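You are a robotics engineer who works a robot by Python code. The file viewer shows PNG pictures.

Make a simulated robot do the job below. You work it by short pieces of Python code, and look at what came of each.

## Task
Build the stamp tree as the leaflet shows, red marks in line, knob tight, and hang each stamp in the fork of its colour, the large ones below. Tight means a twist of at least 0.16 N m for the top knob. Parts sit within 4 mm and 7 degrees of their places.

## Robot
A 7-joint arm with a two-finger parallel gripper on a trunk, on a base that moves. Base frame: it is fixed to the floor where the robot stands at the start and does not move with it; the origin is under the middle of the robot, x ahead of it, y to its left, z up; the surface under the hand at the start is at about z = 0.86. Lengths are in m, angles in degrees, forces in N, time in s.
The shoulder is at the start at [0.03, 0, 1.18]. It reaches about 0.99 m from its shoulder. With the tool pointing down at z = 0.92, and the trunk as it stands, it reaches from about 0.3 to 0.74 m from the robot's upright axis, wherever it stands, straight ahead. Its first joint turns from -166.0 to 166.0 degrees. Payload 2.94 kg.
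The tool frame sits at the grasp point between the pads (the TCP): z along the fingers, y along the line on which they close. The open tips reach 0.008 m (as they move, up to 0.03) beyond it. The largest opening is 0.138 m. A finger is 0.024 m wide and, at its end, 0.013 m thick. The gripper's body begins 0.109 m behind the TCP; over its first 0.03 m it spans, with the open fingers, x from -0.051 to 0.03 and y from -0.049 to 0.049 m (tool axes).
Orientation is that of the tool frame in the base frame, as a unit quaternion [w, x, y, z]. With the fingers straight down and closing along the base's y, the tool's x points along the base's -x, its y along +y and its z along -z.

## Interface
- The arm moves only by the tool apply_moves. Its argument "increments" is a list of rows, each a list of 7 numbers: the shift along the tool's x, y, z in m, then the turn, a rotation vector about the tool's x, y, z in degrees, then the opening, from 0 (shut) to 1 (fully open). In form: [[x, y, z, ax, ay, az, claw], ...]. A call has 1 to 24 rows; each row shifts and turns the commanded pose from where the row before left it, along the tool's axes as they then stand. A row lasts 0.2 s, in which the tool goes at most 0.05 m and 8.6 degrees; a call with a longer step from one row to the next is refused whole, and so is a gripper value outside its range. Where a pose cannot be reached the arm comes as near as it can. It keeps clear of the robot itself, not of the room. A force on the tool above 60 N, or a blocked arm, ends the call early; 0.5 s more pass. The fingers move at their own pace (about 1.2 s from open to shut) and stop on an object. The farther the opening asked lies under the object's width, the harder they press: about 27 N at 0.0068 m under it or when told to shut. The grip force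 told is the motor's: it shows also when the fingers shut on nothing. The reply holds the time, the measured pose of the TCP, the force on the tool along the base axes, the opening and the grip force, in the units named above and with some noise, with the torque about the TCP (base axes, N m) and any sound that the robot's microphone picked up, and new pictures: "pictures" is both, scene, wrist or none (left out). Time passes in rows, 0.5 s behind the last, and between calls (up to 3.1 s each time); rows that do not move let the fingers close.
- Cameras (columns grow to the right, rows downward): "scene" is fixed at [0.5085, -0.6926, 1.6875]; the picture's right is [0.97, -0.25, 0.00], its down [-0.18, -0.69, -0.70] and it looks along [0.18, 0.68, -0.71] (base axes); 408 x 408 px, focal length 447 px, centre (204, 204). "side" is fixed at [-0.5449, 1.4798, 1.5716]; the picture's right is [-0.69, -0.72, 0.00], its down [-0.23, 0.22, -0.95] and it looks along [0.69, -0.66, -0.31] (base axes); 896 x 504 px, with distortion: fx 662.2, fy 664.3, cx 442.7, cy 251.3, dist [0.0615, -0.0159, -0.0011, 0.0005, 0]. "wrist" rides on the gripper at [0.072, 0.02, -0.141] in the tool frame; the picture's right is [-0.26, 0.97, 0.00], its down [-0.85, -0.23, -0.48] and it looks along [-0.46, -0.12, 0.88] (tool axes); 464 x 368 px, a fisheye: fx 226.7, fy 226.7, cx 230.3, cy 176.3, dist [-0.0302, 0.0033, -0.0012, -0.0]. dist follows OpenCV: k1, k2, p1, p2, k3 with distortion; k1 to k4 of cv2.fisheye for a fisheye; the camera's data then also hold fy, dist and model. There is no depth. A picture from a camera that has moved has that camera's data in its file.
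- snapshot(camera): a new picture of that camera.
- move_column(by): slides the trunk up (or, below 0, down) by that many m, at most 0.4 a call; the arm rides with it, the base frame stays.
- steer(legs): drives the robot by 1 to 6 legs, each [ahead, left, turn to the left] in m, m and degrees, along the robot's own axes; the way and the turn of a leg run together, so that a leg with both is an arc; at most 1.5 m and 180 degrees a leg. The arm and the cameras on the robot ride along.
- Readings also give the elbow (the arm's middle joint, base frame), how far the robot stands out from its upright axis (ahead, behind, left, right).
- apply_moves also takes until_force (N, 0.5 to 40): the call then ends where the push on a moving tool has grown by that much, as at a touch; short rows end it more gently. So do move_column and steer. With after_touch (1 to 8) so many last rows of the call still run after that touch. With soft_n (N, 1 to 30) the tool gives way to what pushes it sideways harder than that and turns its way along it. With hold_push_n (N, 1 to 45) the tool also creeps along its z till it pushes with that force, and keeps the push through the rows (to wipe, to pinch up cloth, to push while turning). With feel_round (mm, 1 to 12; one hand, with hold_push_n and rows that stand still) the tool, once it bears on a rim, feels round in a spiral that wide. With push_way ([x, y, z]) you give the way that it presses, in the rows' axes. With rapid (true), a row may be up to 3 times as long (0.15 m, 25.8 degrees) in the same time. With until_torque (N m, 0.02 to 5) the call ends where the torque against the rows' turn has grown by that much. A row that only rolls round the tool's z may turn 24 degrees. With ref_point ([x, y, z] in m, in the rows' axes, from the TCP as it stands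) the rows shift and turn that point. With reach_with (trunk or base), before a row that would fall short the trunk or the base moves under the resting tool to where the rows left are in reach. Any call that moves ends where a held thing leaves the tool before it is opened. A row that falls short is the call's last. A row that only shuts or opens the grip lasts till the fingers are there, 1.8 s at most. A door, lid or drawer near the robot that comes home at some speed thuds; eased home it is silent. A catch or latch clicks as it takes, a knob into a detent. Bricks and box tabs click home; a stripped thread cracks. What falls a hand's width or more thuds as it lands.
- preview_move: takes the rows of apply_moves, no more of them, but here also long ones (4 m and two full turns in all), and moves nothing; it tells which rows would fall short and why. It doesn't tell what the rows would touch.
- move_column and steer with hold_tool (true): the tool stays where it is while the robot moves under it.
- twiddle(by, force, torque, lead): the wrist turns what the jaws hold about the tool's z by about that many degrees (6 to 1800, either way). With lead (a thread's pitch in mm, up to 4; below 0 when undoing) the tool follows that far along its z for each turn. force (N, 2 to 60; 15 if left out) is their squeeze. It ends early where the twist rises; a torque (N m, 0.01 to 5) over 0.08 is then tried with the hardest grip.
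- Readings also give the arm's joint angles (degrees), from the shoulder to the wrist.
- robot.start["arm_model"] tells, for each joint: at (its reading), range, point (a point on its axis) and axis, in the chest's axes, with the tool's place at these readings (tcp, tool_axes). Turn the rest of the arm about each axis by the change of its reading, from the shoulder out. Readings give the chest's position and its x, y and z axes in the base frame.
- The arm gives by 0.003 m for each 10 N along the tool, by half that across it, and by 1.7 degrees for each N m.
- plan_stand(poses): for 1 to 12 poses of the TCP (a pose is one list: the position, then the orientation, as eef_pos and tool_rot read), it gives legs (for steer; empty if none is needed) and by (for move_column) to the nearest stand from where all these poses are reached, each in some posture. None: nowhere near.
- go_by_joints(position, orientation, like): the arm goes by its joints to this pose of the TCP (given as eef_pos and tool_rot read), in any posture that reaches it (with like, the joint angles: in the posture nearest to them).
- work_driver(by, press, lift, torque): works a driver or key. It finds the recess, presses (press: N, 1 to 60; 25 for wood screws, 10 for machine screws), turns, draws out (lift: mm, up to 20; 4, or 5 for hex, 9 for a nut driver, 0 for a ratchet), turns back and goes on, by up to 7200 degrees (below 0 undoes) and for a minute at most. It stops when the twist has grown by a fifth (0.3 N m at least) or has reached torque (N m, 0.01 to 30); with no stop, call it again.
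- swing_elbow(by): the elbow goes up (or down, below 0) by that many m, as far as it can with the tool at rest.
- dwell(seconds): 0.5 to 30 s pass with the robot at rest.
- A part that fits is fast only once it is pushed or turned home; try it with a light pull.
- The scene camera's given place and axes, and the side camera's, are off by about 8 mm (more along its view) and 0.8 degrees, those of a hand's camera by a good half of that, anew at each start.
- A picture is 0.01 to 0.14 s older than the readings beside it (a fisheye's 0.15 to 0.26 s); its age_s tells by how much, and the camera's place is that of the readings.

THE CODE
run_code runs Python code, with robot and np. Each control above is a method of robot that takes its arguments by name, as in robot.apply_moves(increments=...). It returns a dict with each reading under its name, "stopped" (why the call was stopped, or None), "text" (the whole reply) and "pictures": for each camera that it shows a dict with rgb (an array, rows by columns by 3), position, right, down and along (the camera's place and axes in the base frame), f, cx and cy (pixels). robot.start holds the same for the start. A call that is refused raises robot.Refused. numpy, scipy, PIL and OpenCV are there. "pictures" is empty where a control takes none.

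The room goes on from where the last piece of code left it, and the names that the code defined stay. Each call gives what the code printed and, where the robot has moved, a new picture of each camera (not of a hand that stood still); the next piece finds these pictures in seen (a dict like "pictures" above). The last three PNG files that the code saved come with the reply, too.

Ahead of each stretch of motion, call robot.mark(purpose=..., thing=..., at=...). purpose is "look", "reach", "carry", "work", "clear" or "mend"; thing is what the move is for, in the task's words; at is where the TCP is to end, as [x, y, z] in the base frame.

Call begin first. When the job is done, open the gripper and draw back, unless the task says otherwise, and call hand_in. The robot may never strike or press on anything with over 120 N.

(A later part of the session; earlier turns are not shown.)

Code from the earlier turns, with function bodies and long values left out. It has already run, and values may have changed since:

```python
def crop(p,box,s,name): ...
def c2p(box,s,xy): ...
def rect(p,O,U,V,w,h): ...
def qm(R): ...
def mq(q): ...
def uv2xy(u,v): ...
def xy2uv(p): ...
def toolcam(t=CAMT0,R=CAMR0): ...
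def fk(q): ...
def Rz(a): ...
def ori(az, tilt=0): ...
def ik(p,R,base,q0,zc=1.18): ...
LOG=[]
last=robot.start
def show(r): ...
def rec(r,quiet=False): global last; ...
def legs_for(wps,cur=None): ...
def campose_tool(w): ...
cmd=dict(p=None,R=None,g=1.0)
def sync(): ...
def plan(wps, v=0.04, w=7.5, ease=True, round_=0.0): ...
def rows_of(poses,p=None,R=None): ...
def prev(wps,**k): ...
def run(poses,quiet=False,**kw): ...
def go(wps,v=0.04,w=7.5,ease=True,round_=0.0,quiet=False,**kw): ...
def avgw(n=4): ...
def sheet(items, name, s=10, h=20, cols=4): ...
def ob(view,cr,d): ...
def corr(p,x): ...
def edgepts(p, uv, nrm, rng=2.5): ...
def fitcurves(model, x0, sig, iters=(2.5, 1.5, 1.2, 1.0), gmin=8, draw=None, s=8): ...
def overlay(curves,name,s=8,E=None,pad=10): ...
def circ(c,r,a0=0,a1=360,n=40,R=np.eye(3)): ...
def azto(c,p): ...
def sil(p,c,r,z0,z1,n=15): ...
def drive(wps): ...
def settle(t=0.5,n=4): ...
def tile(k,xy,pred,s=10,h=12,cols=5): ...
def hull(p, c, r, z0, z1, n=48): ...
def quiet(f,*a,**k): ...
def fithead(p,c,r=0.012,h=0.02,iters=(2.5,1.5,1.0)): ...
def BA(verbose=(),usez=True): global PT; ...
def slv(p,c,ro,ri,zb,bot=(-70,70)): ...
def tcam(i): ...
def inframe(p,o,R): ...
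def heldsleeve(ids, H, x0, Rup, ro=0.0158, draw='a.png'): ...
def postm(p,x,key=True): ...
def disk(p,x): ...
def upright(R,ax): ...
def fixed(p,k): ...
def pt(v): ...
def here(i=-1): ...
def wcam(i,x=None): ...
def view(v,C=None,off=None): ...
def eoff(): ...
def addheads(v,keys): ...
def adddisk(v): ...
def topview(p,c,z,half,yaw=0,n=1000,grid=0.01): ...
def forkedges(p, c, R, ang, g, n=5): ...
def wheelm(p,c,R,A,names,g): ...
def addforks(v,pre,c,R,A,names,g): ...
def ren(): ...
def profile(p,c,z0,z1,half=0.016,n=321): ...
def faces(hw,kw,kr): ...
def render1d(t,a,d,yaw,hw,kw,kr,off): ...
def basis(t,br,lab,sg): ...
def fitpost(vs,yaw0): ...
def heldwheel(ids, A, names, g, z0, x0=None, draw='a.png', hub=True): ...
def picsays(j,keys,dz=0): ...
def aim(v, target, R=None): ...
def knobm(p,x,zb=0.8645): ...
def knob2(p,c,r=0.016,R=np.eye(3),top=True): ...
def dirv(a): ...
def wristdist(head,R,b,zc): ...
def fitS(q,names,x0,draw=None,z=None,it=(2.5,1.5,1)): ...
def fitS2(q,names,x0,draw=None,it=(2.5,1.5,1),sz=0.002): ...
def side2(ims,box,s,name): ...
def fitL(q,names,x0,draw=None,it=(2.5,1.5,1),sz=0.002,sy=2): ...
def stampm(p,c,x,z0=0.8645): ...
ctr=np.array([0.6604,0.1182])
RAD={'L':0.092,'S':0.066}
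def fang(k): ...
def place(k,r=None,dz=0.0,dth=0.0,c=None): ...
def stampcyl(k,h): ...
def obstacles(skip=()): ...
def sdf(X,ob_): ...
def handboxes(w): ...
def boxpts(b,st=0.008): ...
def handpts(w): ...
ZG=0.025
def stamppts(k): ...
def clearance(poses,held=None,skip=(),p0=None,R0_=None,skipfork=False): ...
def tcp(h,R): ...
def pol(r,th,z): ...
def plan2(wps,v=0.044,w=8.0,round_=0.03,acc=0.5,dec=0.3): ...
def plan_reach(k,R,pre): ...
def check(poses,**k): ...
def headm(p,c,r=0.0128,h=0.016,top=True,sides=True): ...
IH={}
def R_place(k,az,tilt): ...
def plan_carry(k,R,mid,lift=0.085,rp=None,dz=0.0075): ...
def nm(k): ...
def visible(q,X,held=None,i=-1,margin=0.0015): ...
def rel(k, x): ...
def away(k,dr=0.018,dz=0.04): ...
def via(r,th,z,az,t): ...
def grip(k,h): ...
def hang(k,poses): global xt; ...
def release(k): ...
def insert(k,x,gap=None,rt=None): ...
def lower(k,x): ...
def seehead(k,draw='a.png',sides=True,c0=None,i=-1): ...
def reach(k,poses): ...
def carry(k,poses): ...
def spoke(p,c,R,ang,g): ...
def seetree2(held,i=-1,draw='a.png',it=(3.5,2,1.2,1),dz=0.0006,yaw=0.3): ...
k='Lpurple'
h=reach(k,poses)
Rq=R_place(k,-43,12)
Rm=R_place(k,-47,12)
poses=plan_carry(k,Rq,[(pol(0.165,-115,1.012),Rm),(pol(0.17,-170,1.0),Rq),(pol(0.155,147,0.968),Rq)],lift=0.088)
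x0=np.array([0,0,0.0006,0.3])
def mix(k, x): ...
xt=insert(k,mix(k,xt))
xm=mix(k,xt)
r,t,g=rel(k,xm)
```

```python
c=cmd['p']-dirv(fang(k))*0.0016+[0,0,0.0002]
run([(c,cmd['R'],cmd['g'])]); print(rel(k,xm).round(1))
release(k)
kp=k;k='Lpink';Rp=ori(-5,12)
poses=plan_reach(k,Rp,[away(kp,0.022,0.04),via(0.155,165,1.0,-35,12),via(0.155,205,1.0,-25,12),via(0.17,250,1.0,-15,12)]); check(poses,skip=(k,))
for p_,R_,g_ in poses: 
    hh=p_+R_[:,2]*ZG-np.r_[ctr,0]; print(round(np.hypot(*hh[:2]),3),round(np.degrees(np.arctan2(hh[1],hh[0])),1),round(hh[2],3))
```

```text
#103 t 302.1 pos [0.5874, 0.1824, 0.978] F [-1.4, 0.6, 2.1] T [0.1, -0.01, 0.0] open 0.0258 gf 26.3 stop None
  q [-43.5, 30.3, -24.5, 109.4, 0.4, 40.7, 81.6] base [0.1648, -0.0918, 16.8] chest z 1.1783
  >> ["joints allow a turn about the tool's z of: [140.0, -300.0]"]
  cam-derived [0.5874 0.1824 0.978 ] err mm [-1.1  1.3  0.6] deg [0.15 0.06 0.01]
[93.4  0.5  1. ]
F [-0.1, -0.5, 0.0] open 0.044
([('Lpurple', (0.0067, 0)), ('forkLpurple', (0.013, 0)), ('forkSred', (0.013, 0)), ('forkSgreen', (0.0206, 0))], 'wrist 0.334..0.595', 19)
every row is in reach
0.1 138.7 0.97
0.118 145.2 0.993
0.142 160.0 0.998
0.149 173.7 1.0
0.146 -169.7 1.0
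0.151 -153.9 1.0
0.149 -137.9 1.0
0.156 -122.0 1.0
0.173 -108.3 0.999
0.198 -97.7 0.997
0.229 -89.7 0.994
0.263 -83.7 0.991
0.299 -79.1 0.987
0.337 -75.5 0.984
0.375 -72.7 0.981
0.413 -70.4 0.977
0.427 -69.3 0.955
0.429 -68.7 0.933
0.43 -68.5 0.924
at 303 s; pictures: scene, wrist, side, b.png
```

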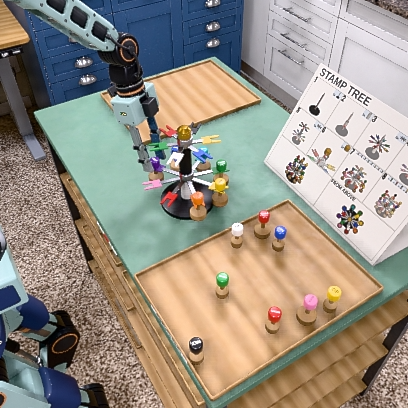

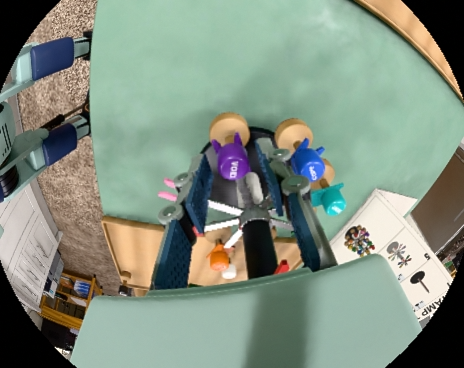

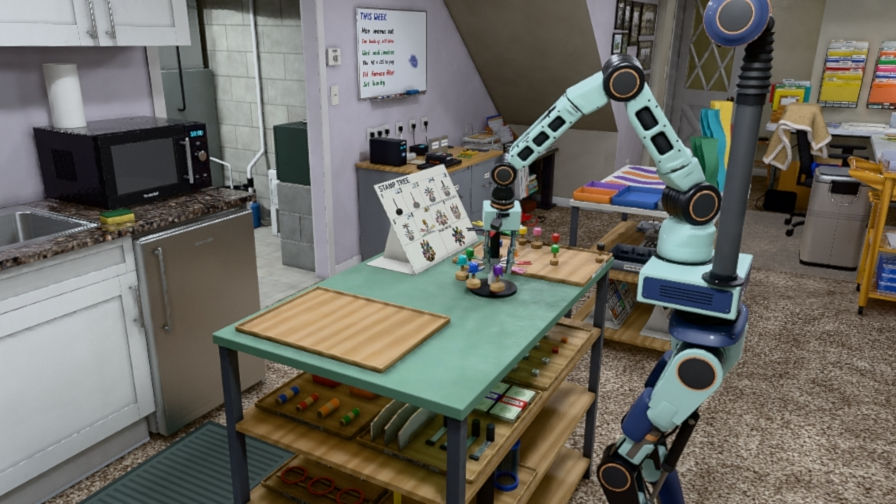

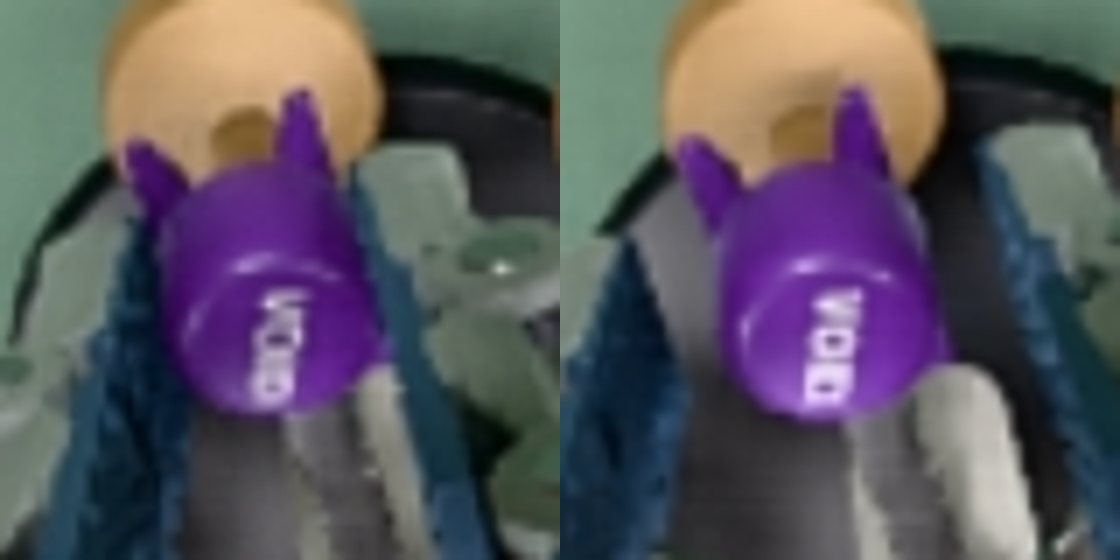

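```python
h=reach(k,poses)
```

```text
#105 t 306.9 pos [0.8141, -0.2821, 0.9498] F [-0.6, 0.5, 0.4] T [-0.01, -0.01, -0.03] open 0.044 gf 0.1 stop None
  q [24.7, 49.7, -18.7, 77.4, 24.4, 45.2, -29.7] base [0.1648, -0.0918, 16.8] chest z 1.178
  >> ['mean force: [0.03, 0.08, 0.02]', "joints allow a turn about the tool's z of: [220.0, -190.0]"]
  cam-derived [ 0.8141 -0.2821  0.9498] err mm [ 1.1 -0.9  1.5] deg [ 0.08  0.16 -0.06]
head seen [ 0.8178 -0.2807  0.9239] vs map mm [-0.3  0.9  0. ] in tool mm [ 1.8  1.7 26.1]
at 307 s; pictures: scene, wrist, side, a.png
```

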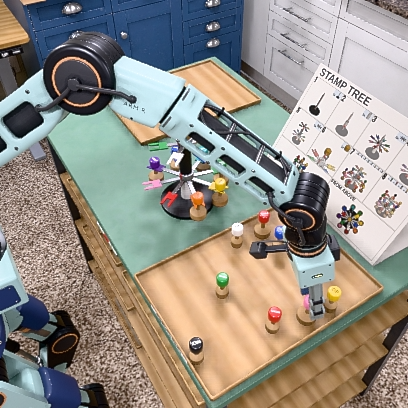

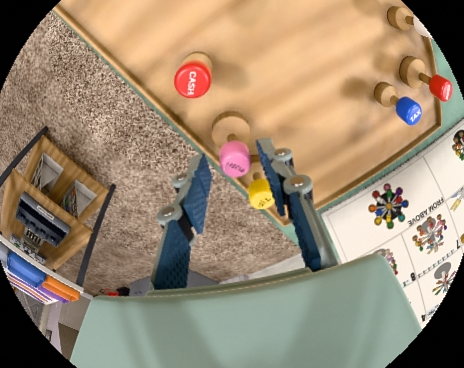

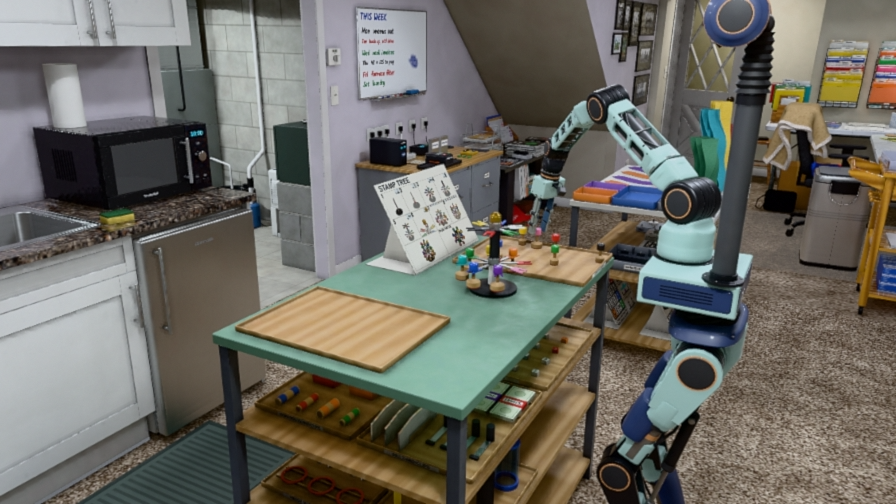

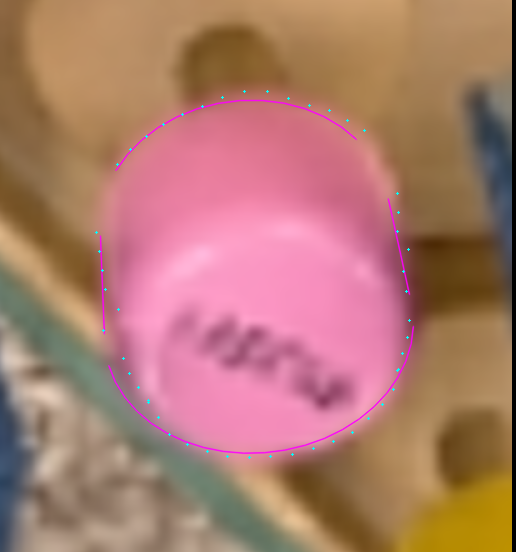

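```python
grip(k,h)
Rq=R_place(k,2,12); Rm=R_place(k,-1,12)
poses=plan_carry(k,Rq,[(pol(0.175,-128,1.005),Rm),(pol(0.155,-167,0.968),Rq)],lift=0.088); check(poses,held=k)
def trace(poses,v=None):
    for p_,R_,g_ in poses: 
        hh=p_+R_@(IH['v'] if v is None else v)-np.r_[ctr,0]; print('(%.3f %.0f %.3f)'%(np.hypot(*hh[:2]),np.degrees(np.arctan2(hh[1],hh[0])),hh[2]),end=' ')
    print()
trace(poses)
```

```text
#106 t 307.6 pos [0.8135, -0.2812, 0.9485] F [0.4, -0.7, 0.8] T [-0.01, -0.04, -0.04] open 0.0255 gf 27.3 stop None
  q [24.6, 49.7, -18.7, 77.5, 24.4, 45.1, -29.6] base [0.1648, -0.0918, 16.8] chest z 1.178
  >> ["joints allow a turn about the tool's z of: [220.0, -190.0]"]
  cam-derived [ 0.8135 -0.2812  0.9485] err mm [ 0.4 -1.   0.2] deg [ 0.08  0.16 -0.06]
in hand mm [ 2.8  0.7 24.6] from before [ 0.9  0.8 25. ]
([('forkLpink', (0.0078, 16)), ('Sgreen', (0.0226, 6)), ('Syellow', (0.0247, 0)), ('forkLred', (0.0298, 12))], 'wrist 0.310..0.602', 17)
every row is in reach
(0.429 -69 0.943) (0.429 -69 0.981) (0.417 -69 1.010) (0.381 -72 1.011) (0.344 -75 1.010) (0.309 -79 1.009) (0.276 -84 1.009) (0.245 -90 1.008) (0.217 -98 1.007) (0.195 -108 1.006) (0.181 -120 1.005) (0.169 -133 1.000) (0.157 -146 0.987) (0.154 -160 0.974) (0.144 -170 0.966) (0.130 -175 0.962) (0.123 -178 0.960)
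at 308 s; pictures: scene, wrist, side, b.png
```

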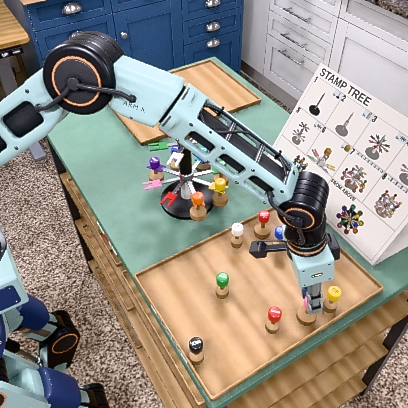

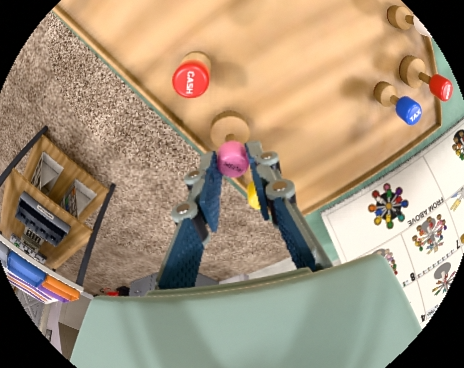

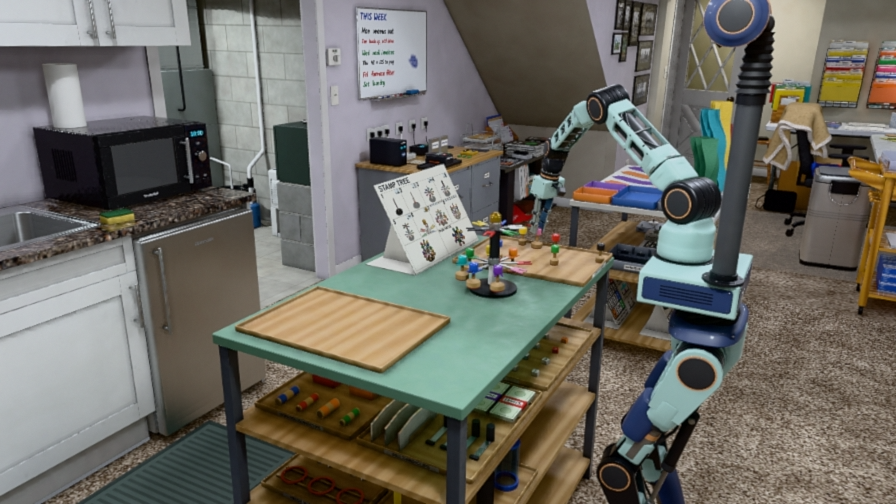

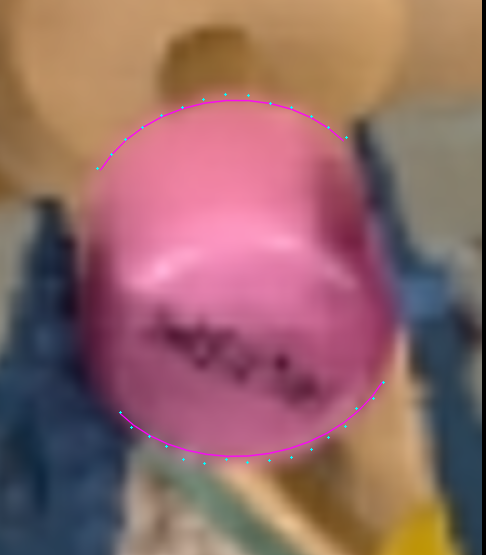

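```python
xt=carry(k,poses); print('map',rel(k,x0).round(1),'mix',rel(k,mix(k,xt)).round(1))
```

```text
#107 t 311.6 pos [0.5342, 0.1136, 0.9829] F [0.0, 0.1, -1.0] T [0.0, 0.01, -0.02] open 0.0255 gf 27.0 stop None
  q [-29.7, 13.8, -13.5, 132.7, -6.9, 23.7, 37.9] base [0.1648, -0.0918, 16.8] chest z 1.1787
  >> ['mean force: [0.2, 0.27, -0.29]', "joints allow a turn about the tool's z of: [200.0, -260.0]"]
  cam-derived [0.5342 0.1136 0.9829] err mm [ 0.  -0.1 -2. ] deg [ 0.18 -0.11  0.1 ]
tree shift mm [ 1.  -2.8  0.6] pts 182 own 24
in hand now [ 2.7  0.5 24.6] assumed [ 1.8  0.4 24.8]
r,t,gap [123.8  -3.5   4.9]
map [122.9  -0.6   4.9] mix [123.2  -3.5   4.9]
at 312 s; pictures: scene, wrist, side, a.png, c.png
```

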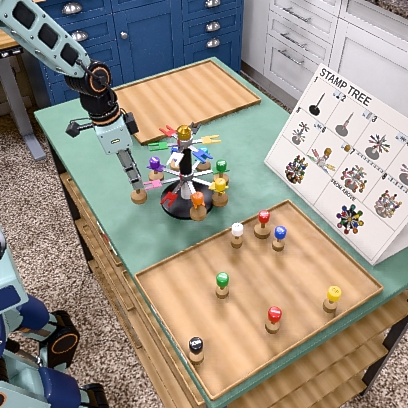

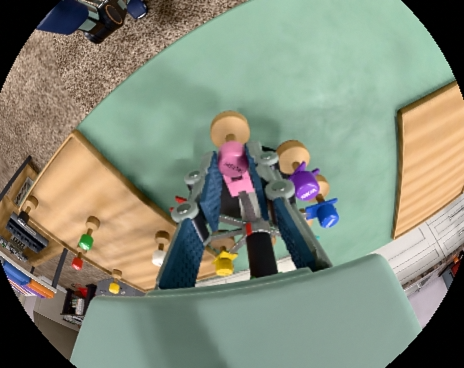

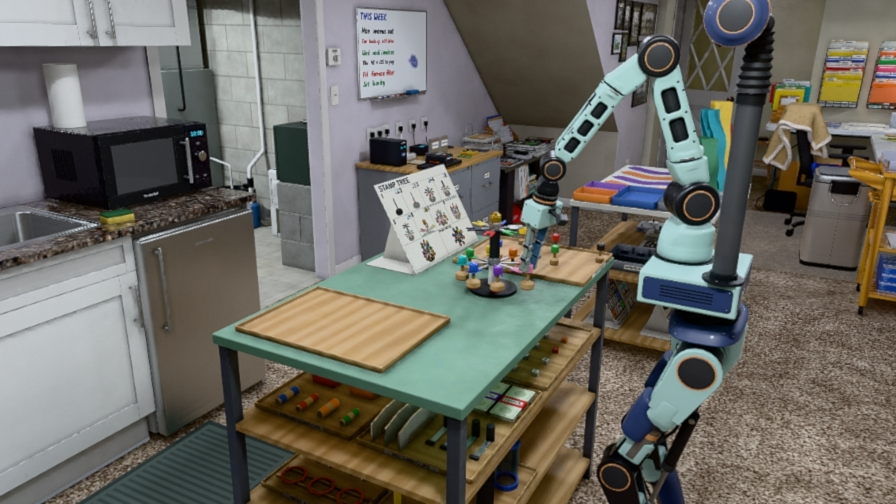

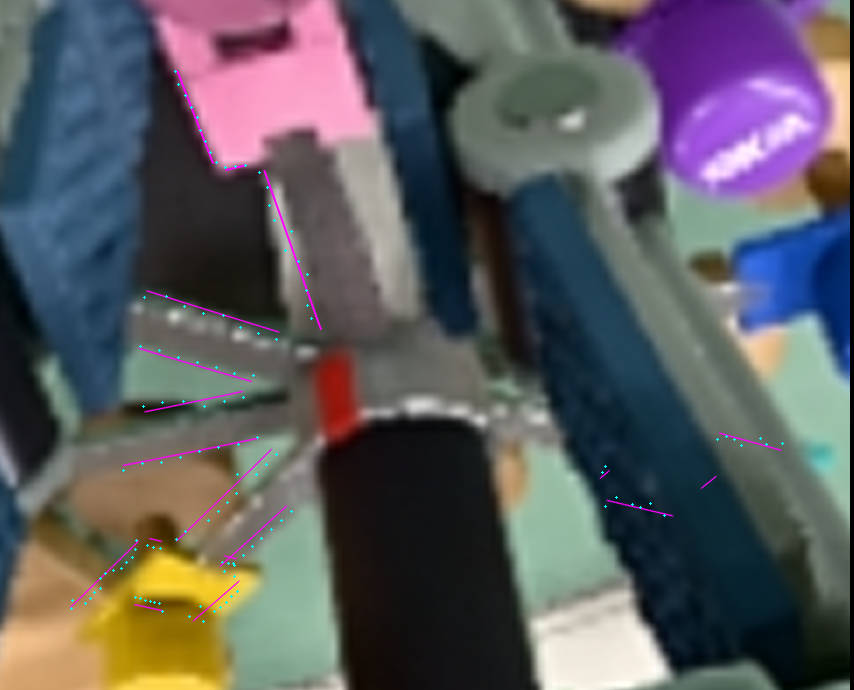

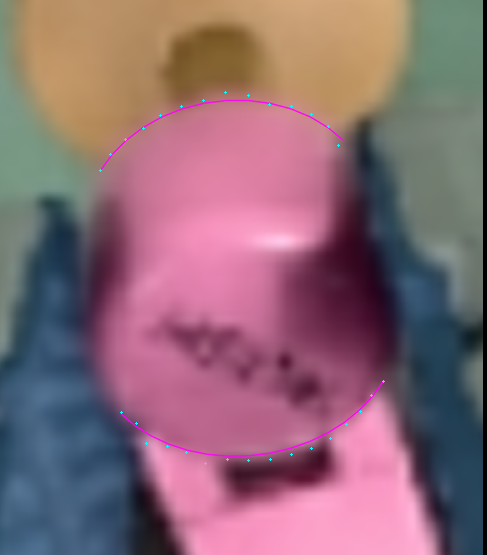

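```python
def lower(k,x):
    r,t,g=rel(k,x)/1e3; a=fang(k)+x[3]; er,et=dirv(a),dirv(a+90); c=cmd['p'].copy(); dr=RAD[k[0]]-0.0003-r
    d=er*(dr*0.9 if dr<-0.0005 else max(dr-0.001,0)*0.6)-et*(t*0.7 if abs(t)>0.0007 else 0)
    res=go([(c+d-[0,0,max(g-0.003,0.001)],None,None),(c+d-[0,0,g+0.004],None,None)],v=0.0018,ease=False,until_force=2.2)
    print('r,t,gap',rel(k,x).round(1)); return res
xt=insert(k,mix(k,xt)*[0.85,0.85,1,1],rt=0.0925); xm=mix(k,xt); r,t,g=rel(k,xm); print('mix',r,t,g,'map',rel(k,x0).round(1))
assert not last['stopped'] and abs(r-92)<4 and abs(t)<2.2
res=lower(k,xm); avgw(4); side2([LOG[96]['w'],LOG[-1]['w']],(195,120,275,200),7,'b.png')
```

```text
#108 t 313.4 pos [0.5636, 0.1136, 0.9829] F [0.2, 0.8, -1.1] T [0.02, 0.01, 0.01] open 0.0255 gf 27.0 stop None
  q [-25.7, 16.8, -12.4, 128.1, -4.6, 25.0, 33.0] base [0.1648, -0.0918, 16.8] chest z 1.1787
  >> ["joints allow a turn about the tool's z of: [200.0, -260.0]"]
  cam-derived [0.5636 0.1136 0.9829] err mm [-1.3  1.3 -2. ] deg [ 0.18 -0.11  0.1 ]
tree shift mm [1.7 0.4 0.6] pts 125 own 14
r,t,gap [95.3  0.8  4.9]
mix 94.06832351041517 0.8366291767519155 4.884269070607794 map [93.6  0.5  4.9]
#109 t 314.9 pos [0.5653, 0.1135, 0.9798] F [-0.4, 0.1, -0.2] T [0.0, 0.05, -0.01] open 0.0255 gf 27.1 stop stopped in row 5: the force on the tool changed by as much as was asked; the commanded pose now lies on the row's line, as far along as the tool got
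  q [-25.4, 17.5, -12.2, 127.9, -4.3, 24.5, 32.6] base [0.1649, -0.0918, 16.8] chest z 1.1787
  >> ["joints allow a turn about the tool's z of: [200.0, -260.0]", "stopped in row 5: the force on the tool changed by as much as was asked; the commanded pose now lies on the row's line, as far along as the tool got"]
  cam-derived [0.5653 0.1135 0.9798] err mm [-1.7  0.6  3.8] deg [ 0.18 -0.11  0.1 ]
r,t,gap [92.4  1.   1.8]
at 315 s; pictures: scene, wrist, side, a.png, b.png
```

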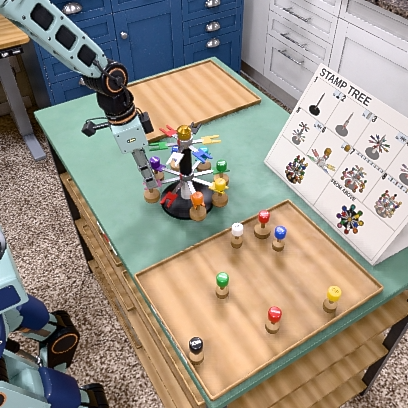

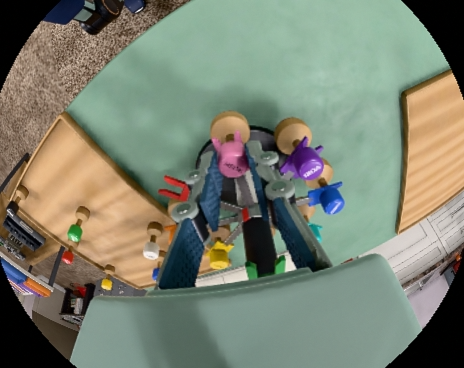

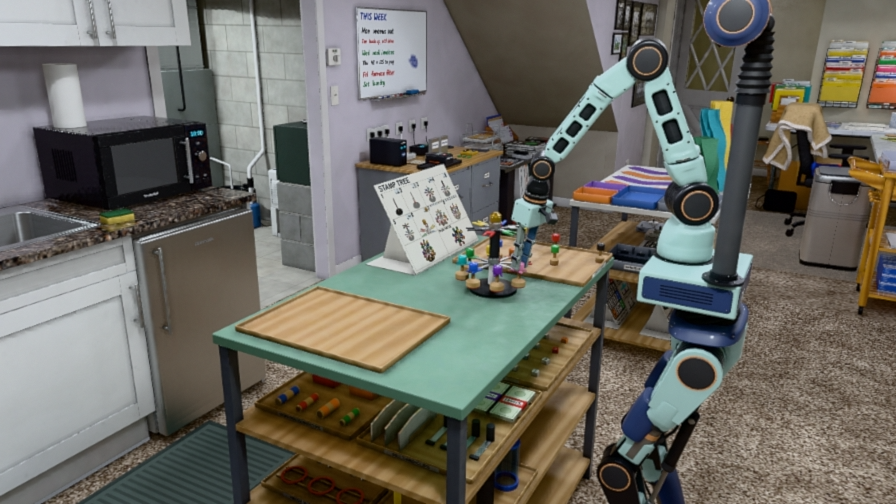

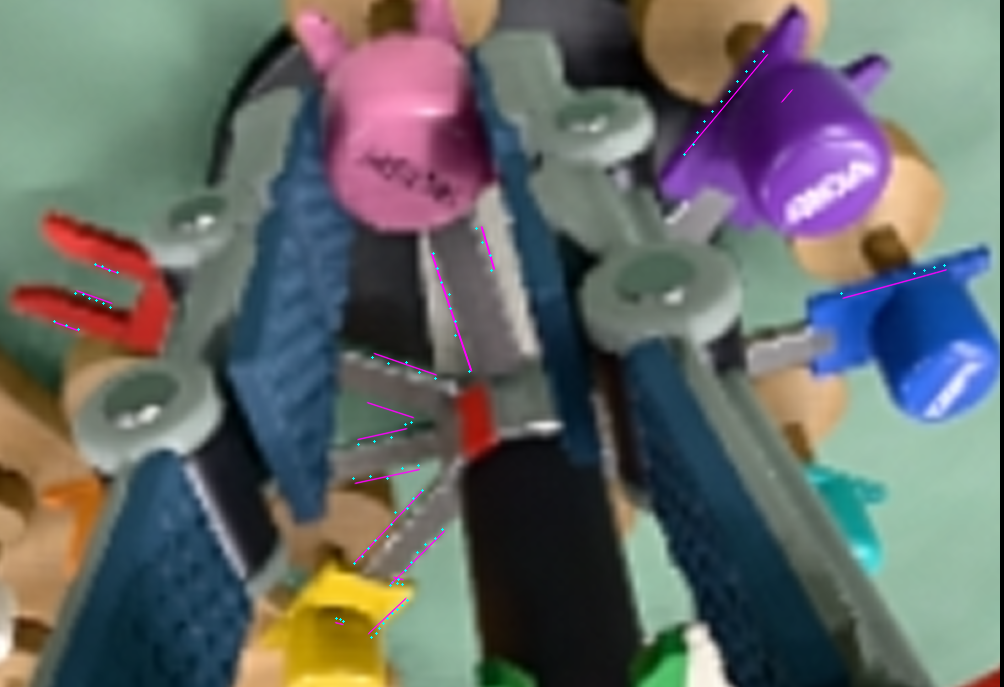

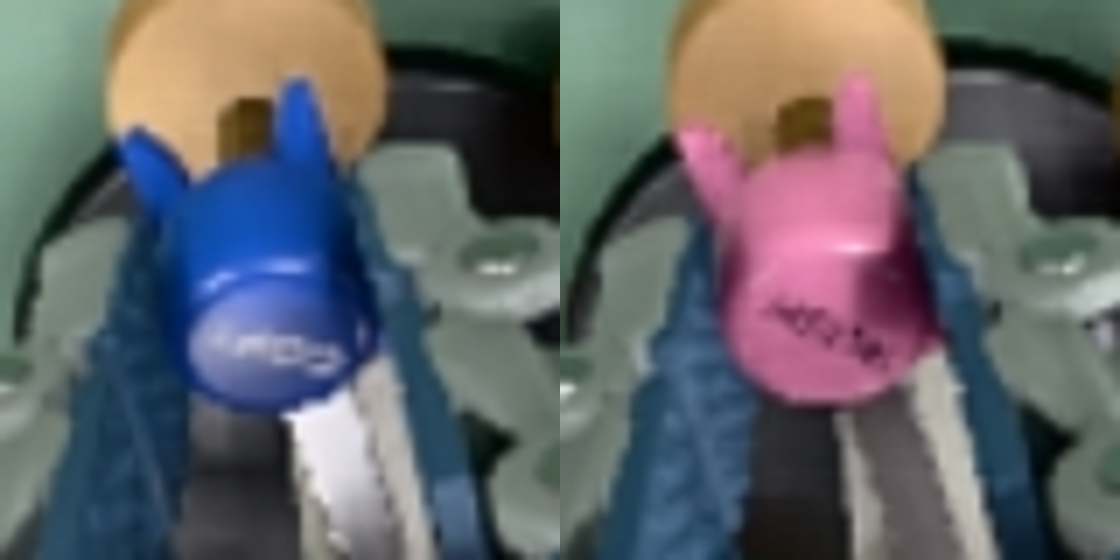

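```python
release(k)
kp=k;k='Lred'
for az in (30,47,60,70,80):
    Rp=ori(az,12)
    poses=plan_reach(k,Rp,[away(kp,0.022,0.04),via(0.15,212,1.0,2+(az-2)*0.2,12),via(0.15,250,1.0,2+(az-2)*0.5,12),via(0.165,285,1.0,2+(az-2)*0.85,12)]); print(az,clearance(poses,skip=(k,)), clearance(poses[-2:],skip=(k,),p0=poses[-3][0],R0_=poses[-3][1])[0])
```

```text
F [0.2, -0.1, 1.0] open 0.0438
30 ([('Sblue', (0.0065, 11)), ('Lpink', (0.0084, 0)), ('forkSgreen', (0.0121, 0)), ('forkLpink', (0.016, 0))], 'wrist 0.328..0.559', 13) [('Sblue', (0.0065, 0)), ('Swhite', (0.0372, 1)), ('forkLyellow', (0.0611, 1)), ('Lyellow', (0.0664, 1))]
47 ([('Sblue', (0.0047, 12)), ('Lpink', (0.0084, 0)), ('forkSgreen', (0.0122, 0)), ('forkLpink', (0.0161, 0))], 'wrist 0.327..0.570', 13) [('Sblue', (0.0047, 1)), ('Swhite', (0.0292, 1)), ('forkLyellow', (0.0642, 1)), ('Lyellow', (0.0692, 1))]
60 ([('Lpink', (0.0084, 0)), ('Sblue', (0.0091, 13)), ('forkSgreen', (0.012, 0)), ('forkLpink', (0.0156, 0))], 'wrist 0.325..0.582', 14) [('Sblue', (0.0091, 1)), ('Swhite', (0.0209, 1)), ('forkLyellow', (0.0627, 1)), ('Lyellow', (0.0688, 1))]
70 ([('Lpink', (0.0083, 0)), ('forkSgreen', (0.0122, 0)), ('Sblue', (0.0144, 13)), ('forkLpink', (0.0163, 0))], 'wrist 0.326..0.592', 14) [('Sblue', (0.0144, 1)), ('Swhite', (0.017, 1)), ('forkLyellow', (0.064, 1)), ('Lyellow', (0.0708, 1))]
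80 ([('Lpink', (0.0084, 0)), ('forkSgreen', (0.012, 0)), ('forkLpink', (0.0156, 0)), ('Swhite', (0.016, 15))], 'wrist 0.321..0.604', 16) [('Swhite', (0.016, 1)), ('Sblue', (0.0182, 1)), ('forkLyellow', (0.0674, 1)), ('Lyellow', (0.0734, 1))]
at 315 s; pictures: scene, wrist, side, b.png
```

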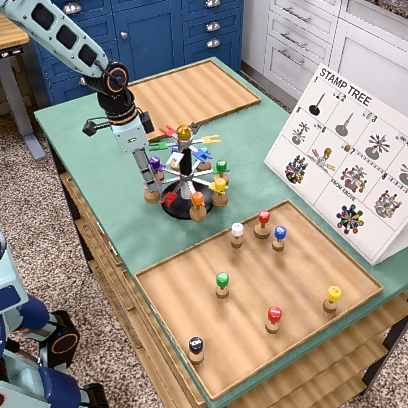

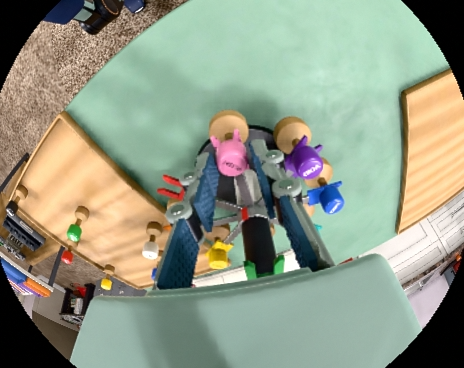

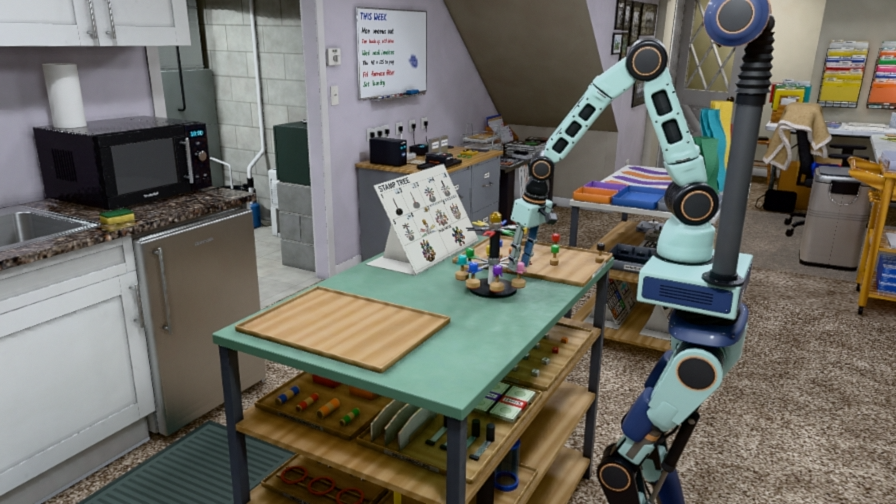

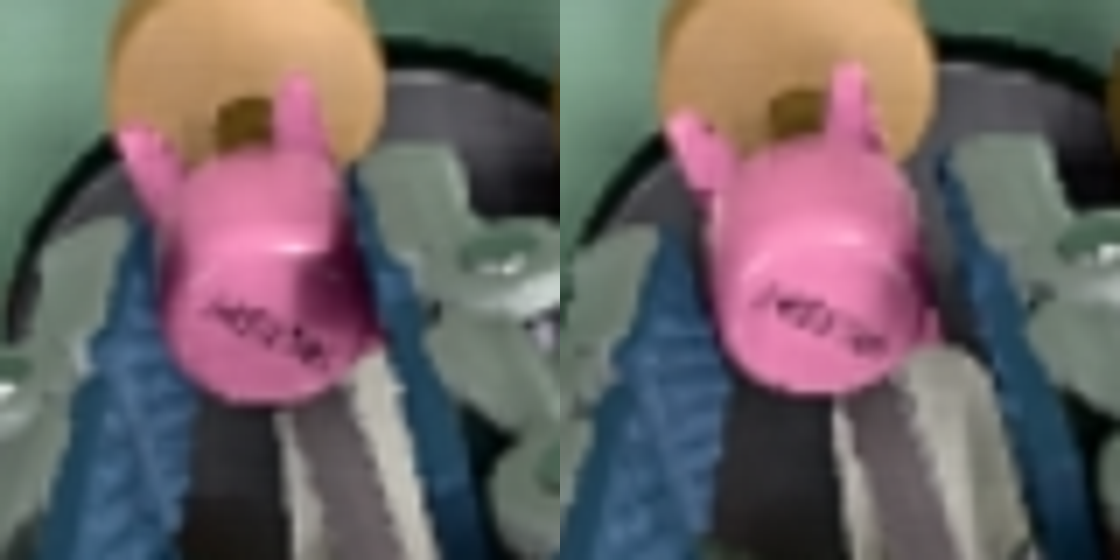

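```python
az=68; Rp=ori(az,12)
poses=plan_reach(k,Rp,[away(kp,0.022,0.04),via(0.15,212,1.0,2+(az-2)*0.22,12),via(0.15,250,1.0,2+(az-2)*0.5,12),via(0.165,285,1.0,2+(az-2)*0.8,12)])
assert check(poses,skip=(k,)); trace(poses,np.array([0,0,ZG]))
h=reach(k,poses)
```

```text
([('Lpink', (0.0084, 0)), ('forkSgreen', (0.0121, 0)), ('Sblue', (0.0133, 13)), ('forkLpink', (0.0157, 0))], 'wrist 0.325..0.590', 14)
every row is in reach
(0.099 -177 0.972) (0.115 -171 0.994) (0.134 -156 0.998) (0.145 -142 1.000) (0.142 -126 1.000) (0.147 -111 1.000) (0.149 -97 1.000) (0.156 -83 1.000) (0.170 -71 0.997) (0.192 -60 0.988) (0.216 -52 0.977) (0.221 -49 0.953) (0.219 -48 0.932) (0.218 -48 0.924) 
#111 t 318.7 pos [0.8078, -0.0496, 0.9484] F [0.1, -1.0, 0.5] T [0.02, 0.02, -0.01] open 0.0438 gf 0.0 stop None
  q [14.9, 47.8, -6.3, 79.1, 20.8, 50.8, -83.0] base [0.1648, -0.0918, 16.8] chest z 1.1783
  >> ['mean force: [-0.2, 0.24, -0.15]', "joints allow a turn about the tool's z of: [280.0, -130.0]"]
  cam-derived [ 0.8078 -0.0496  0.9484] err mm [ 2.4 -1.9  0.3] deg [ 0.07 -0.01  0.12]
head seen [ 0.8069 -0.0432  0.9236] vs map mm [-0.5 -0.4  0. ] in tool mm [-0.3  3.2 25.4]
at 319 s; pictures: scene, wrist, side, a.png
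```

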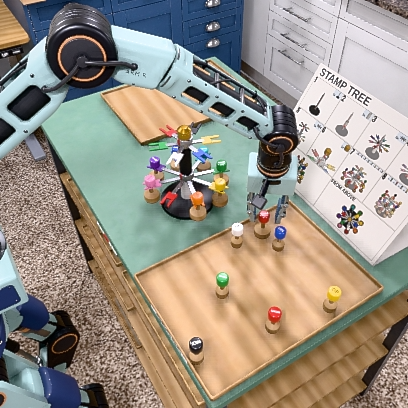

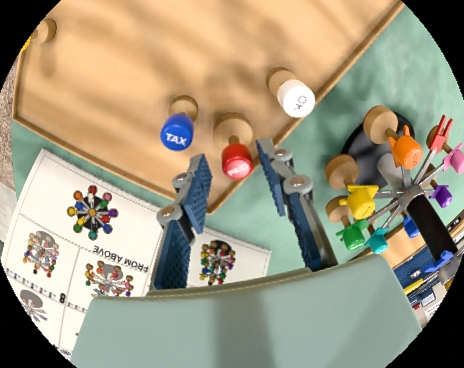

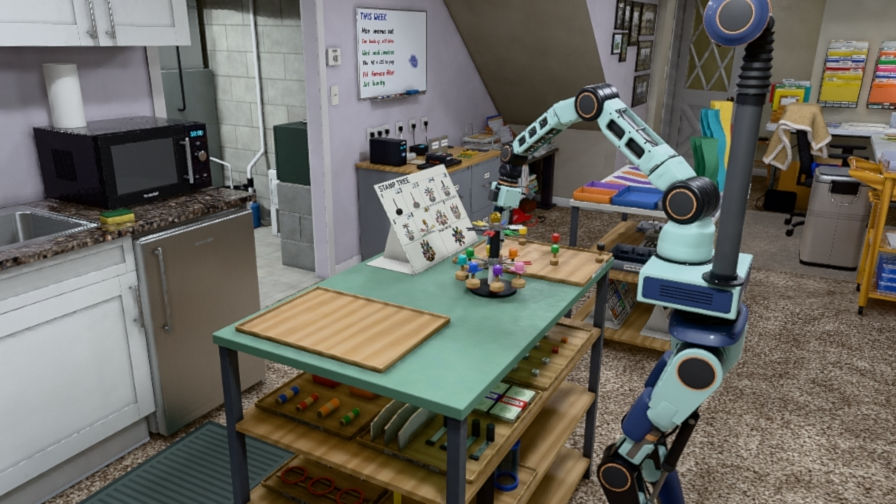

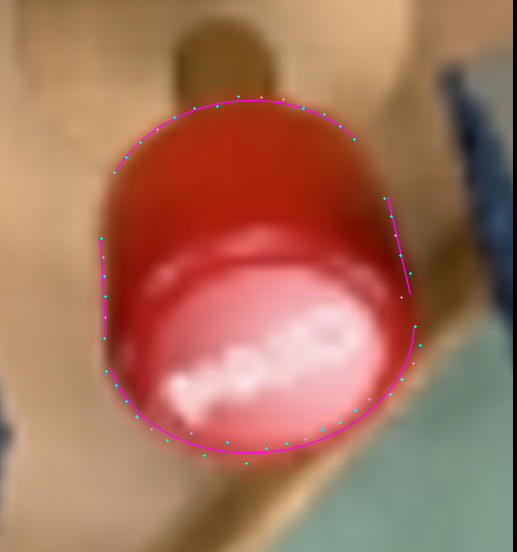

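```python
grip(k,h)
Rq=R_place(k,47,12); Rm=R_place(k,56,12)
poses=plan_carry(k,Rq,[(pol(0.168,-88,1.005),Rm),(pol(0.155,-122,0.968),Rq)],lift=0.088); check(poses,held=k); trace(poses)
```

```text
#112 t 319.4 pos [0.8058, -0.048, 0.9472] F [0.6, -0.2, -0.2] T [0.02, -0.03, 0.05] open 0.0255 gf 26.7 stop None
  q [14.8, 47.5, -6.2, 79.7, 20.8, 50.5, -83.1] base [0.1648, -0.0918, 16.8] chest z 1.1783
  >> ["joints allow a turn about the tool's z of: [280.0, -130.0]"]
  cam-derived [ 0.8058 -0.048   0.9472] err mm [ 2.3 -1.1 -0.9] deg [ 0.13 -0.1   0.11]
in hand mm [-0.4  0.3 24.2] from before [ 0.2  0.8 24. ]
([('forkLred', (0.0073, 10)), ('Sblue', (0.0177, 0)), ('Swhite', (0.0203, 4)), ('forkLorange', (0.0293, 6))], 'wrist 0.350..0.596', 11)
every row is in reach
(0.218 -48 0.943) (0.218 -48 0.982) (0.210 -51 1.009) (0.188 -61 1.009) (0.173 -73 1.008) (0.166 -87 1.004) (0.156 -100 0.992) (0.153 -115 0.977) (0.144 -125 0.967) (0.129 -130 0.962) (0.123 -133 0.960)
at 319 s; pictures: scene, wrist, side, b.png
```

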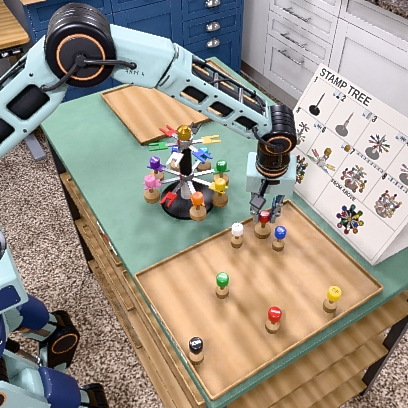

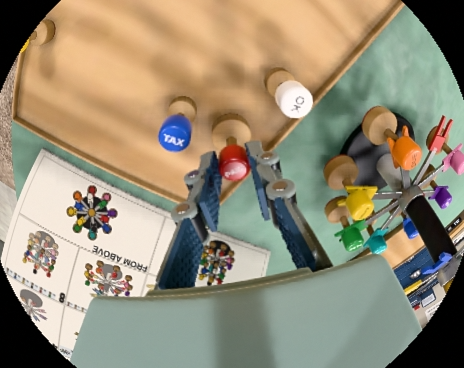

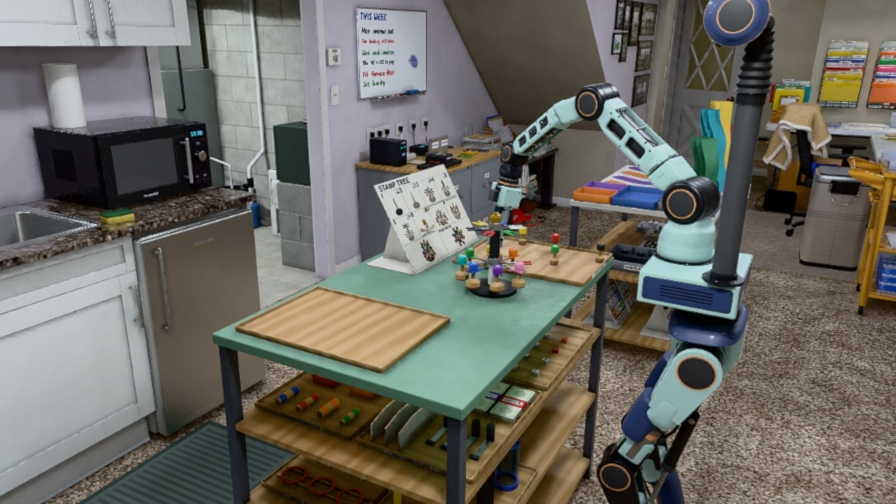

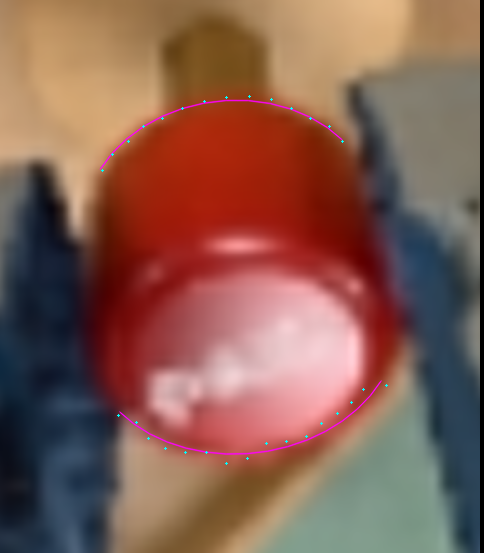

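```python
xt=carry(k,poses); print('map',rel(k,x0).round(1),'mix',rel(k,mix(k,xt)).round(1))
```

```text
#113 t 322.1 pos [0.5698, 0.0266, 0.9851] F [1.0, 1.0, -0.5] T [-0.05, -0.03, -0.03] open 0.0255 gf 27.1 stop None
  q [-0.7, 13.6, -6.8, 132.3, 19.6, 25.8, -53.0] base [0.1648, -0.0918, 16.8] chest z 1.1783
  >> ['mean force: [0.29, 0.09, -0.31]', "joints allow a turn about the tool's z of: [270.0, -200.0]"]
  cam-derived [0.5698 0.0266 0.9851] err mm [-3.2  2.2  1.2] deg [-0.34  0.27 -0.11]
tree shift mm [2.7 3.1 0.6] pts 214 own 36
in hand now [-0.5  0.3 24.2] assumed [-0.1  0.4 24.1]
r,t,gap [127.9  -4.4   8.1]
map [123.8  -4.5   8.1] mix [125.   -4.3   8.1]
at 322 s; pictures: scene, wrist, side, a.png, c.png
```

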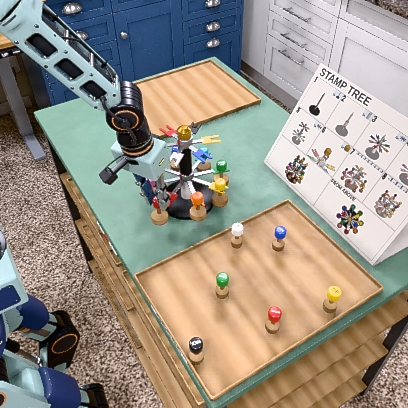

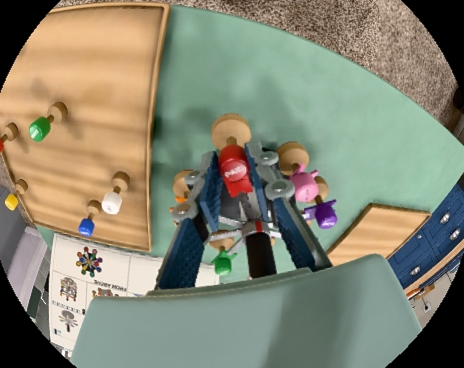

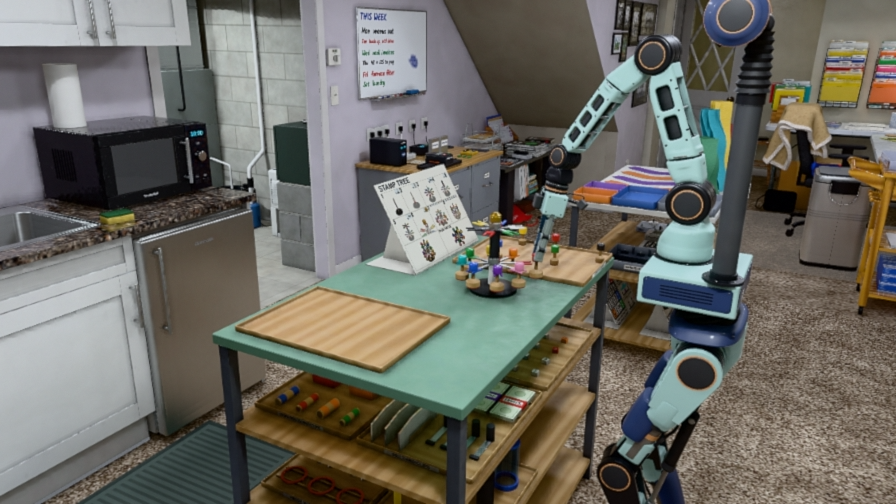

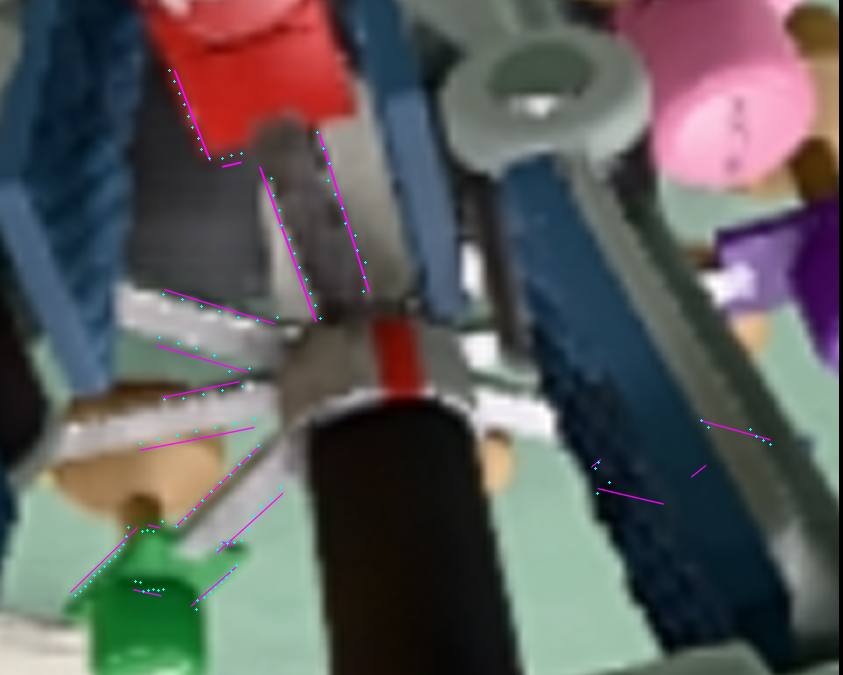

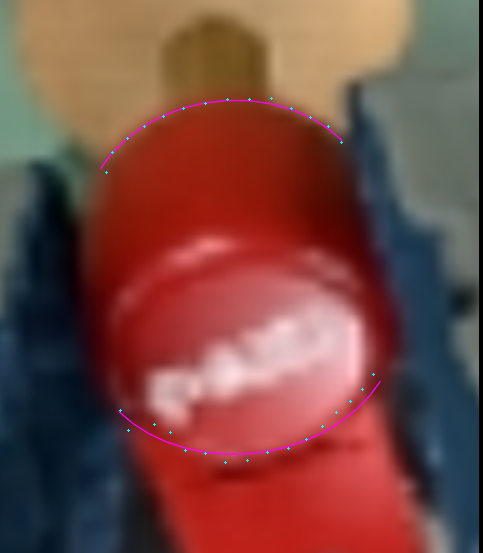

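```python
xt=insert(k,mix(k,xt),rt=0.0925); xm=mix(k,xt); r,t,g=rel(k,xm); print('mix',r,t,g,'map',rel(k,x0).round(1))
assert not last['stopped'] and abs(r-92)<4 and abs(t)<2.2
res=lower(k,xm); avgw(4); side2([LOG[96]['w'],LOG[-1]['w']],(195,120,275,200),7,'b.png')
```

```text
#114 t 324.1 pos [0.5958, 0.0458, 0.9822] F [-2.3, -1.7, -0.3] T [-0.01, 0.08, 0.01] open 0.0255 gf 26.6 stop None
  q [-2.9, 17.3, -6.8, 126.9, 18.4, 27.4, -49.3] base [0.1648, -0.0918, 16.8] chest z 1.1783
  >> ["joints allow a turn about the tool's z of: [260.0, -200.0]"]
  cam-derived [0.5958 0.0458 0.9822] err mm [-2.1  0.  -1.7] deg [-0.49  0.33 -0.12]
tree shift mm [ 0.4 -1.2  0.6] pts 111 own 9
r,t,gap [91.5  0.4  5.2]
mix 91.91050853438603 0.4441334204015636 5.189380407932598 map [92.1  1.6  5.2]
#115 t 326.0 pos [0.5959, 0.0471, 0.9773] F [-1.2, -2.0, 1.3] T [-0.12, 0.02, 0.0] open 0.0255 gf 26.9 stop stopped in row 6: the force on the tool changed by as much as was asked; the commanded pose now lies on the row's line, as far along as the tool got
  q [-2.6, 18.0, -6.4, 127.2, 19.0, 26.2, -49.9] base [0.1649, -0.0918, 16.8] chest z 1.1783
  >> ["joints allow a turn about the tool's z of: [260.0, -200.0]", "stopped in row 6: the force on the tool changed by as much as was asked; the commanded pose now lies on the row's line, as far along as the tool got"]
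  cam-derived [0.5959 0.0471 0.9773] err mm [-2.   1.3  2.6] deg [-0.45  0.23 -0.12]
r,t,gap [90.8 -0.3  0.3]
at 326 s; pictures: scene, wrist, side, a.png, b.png
```

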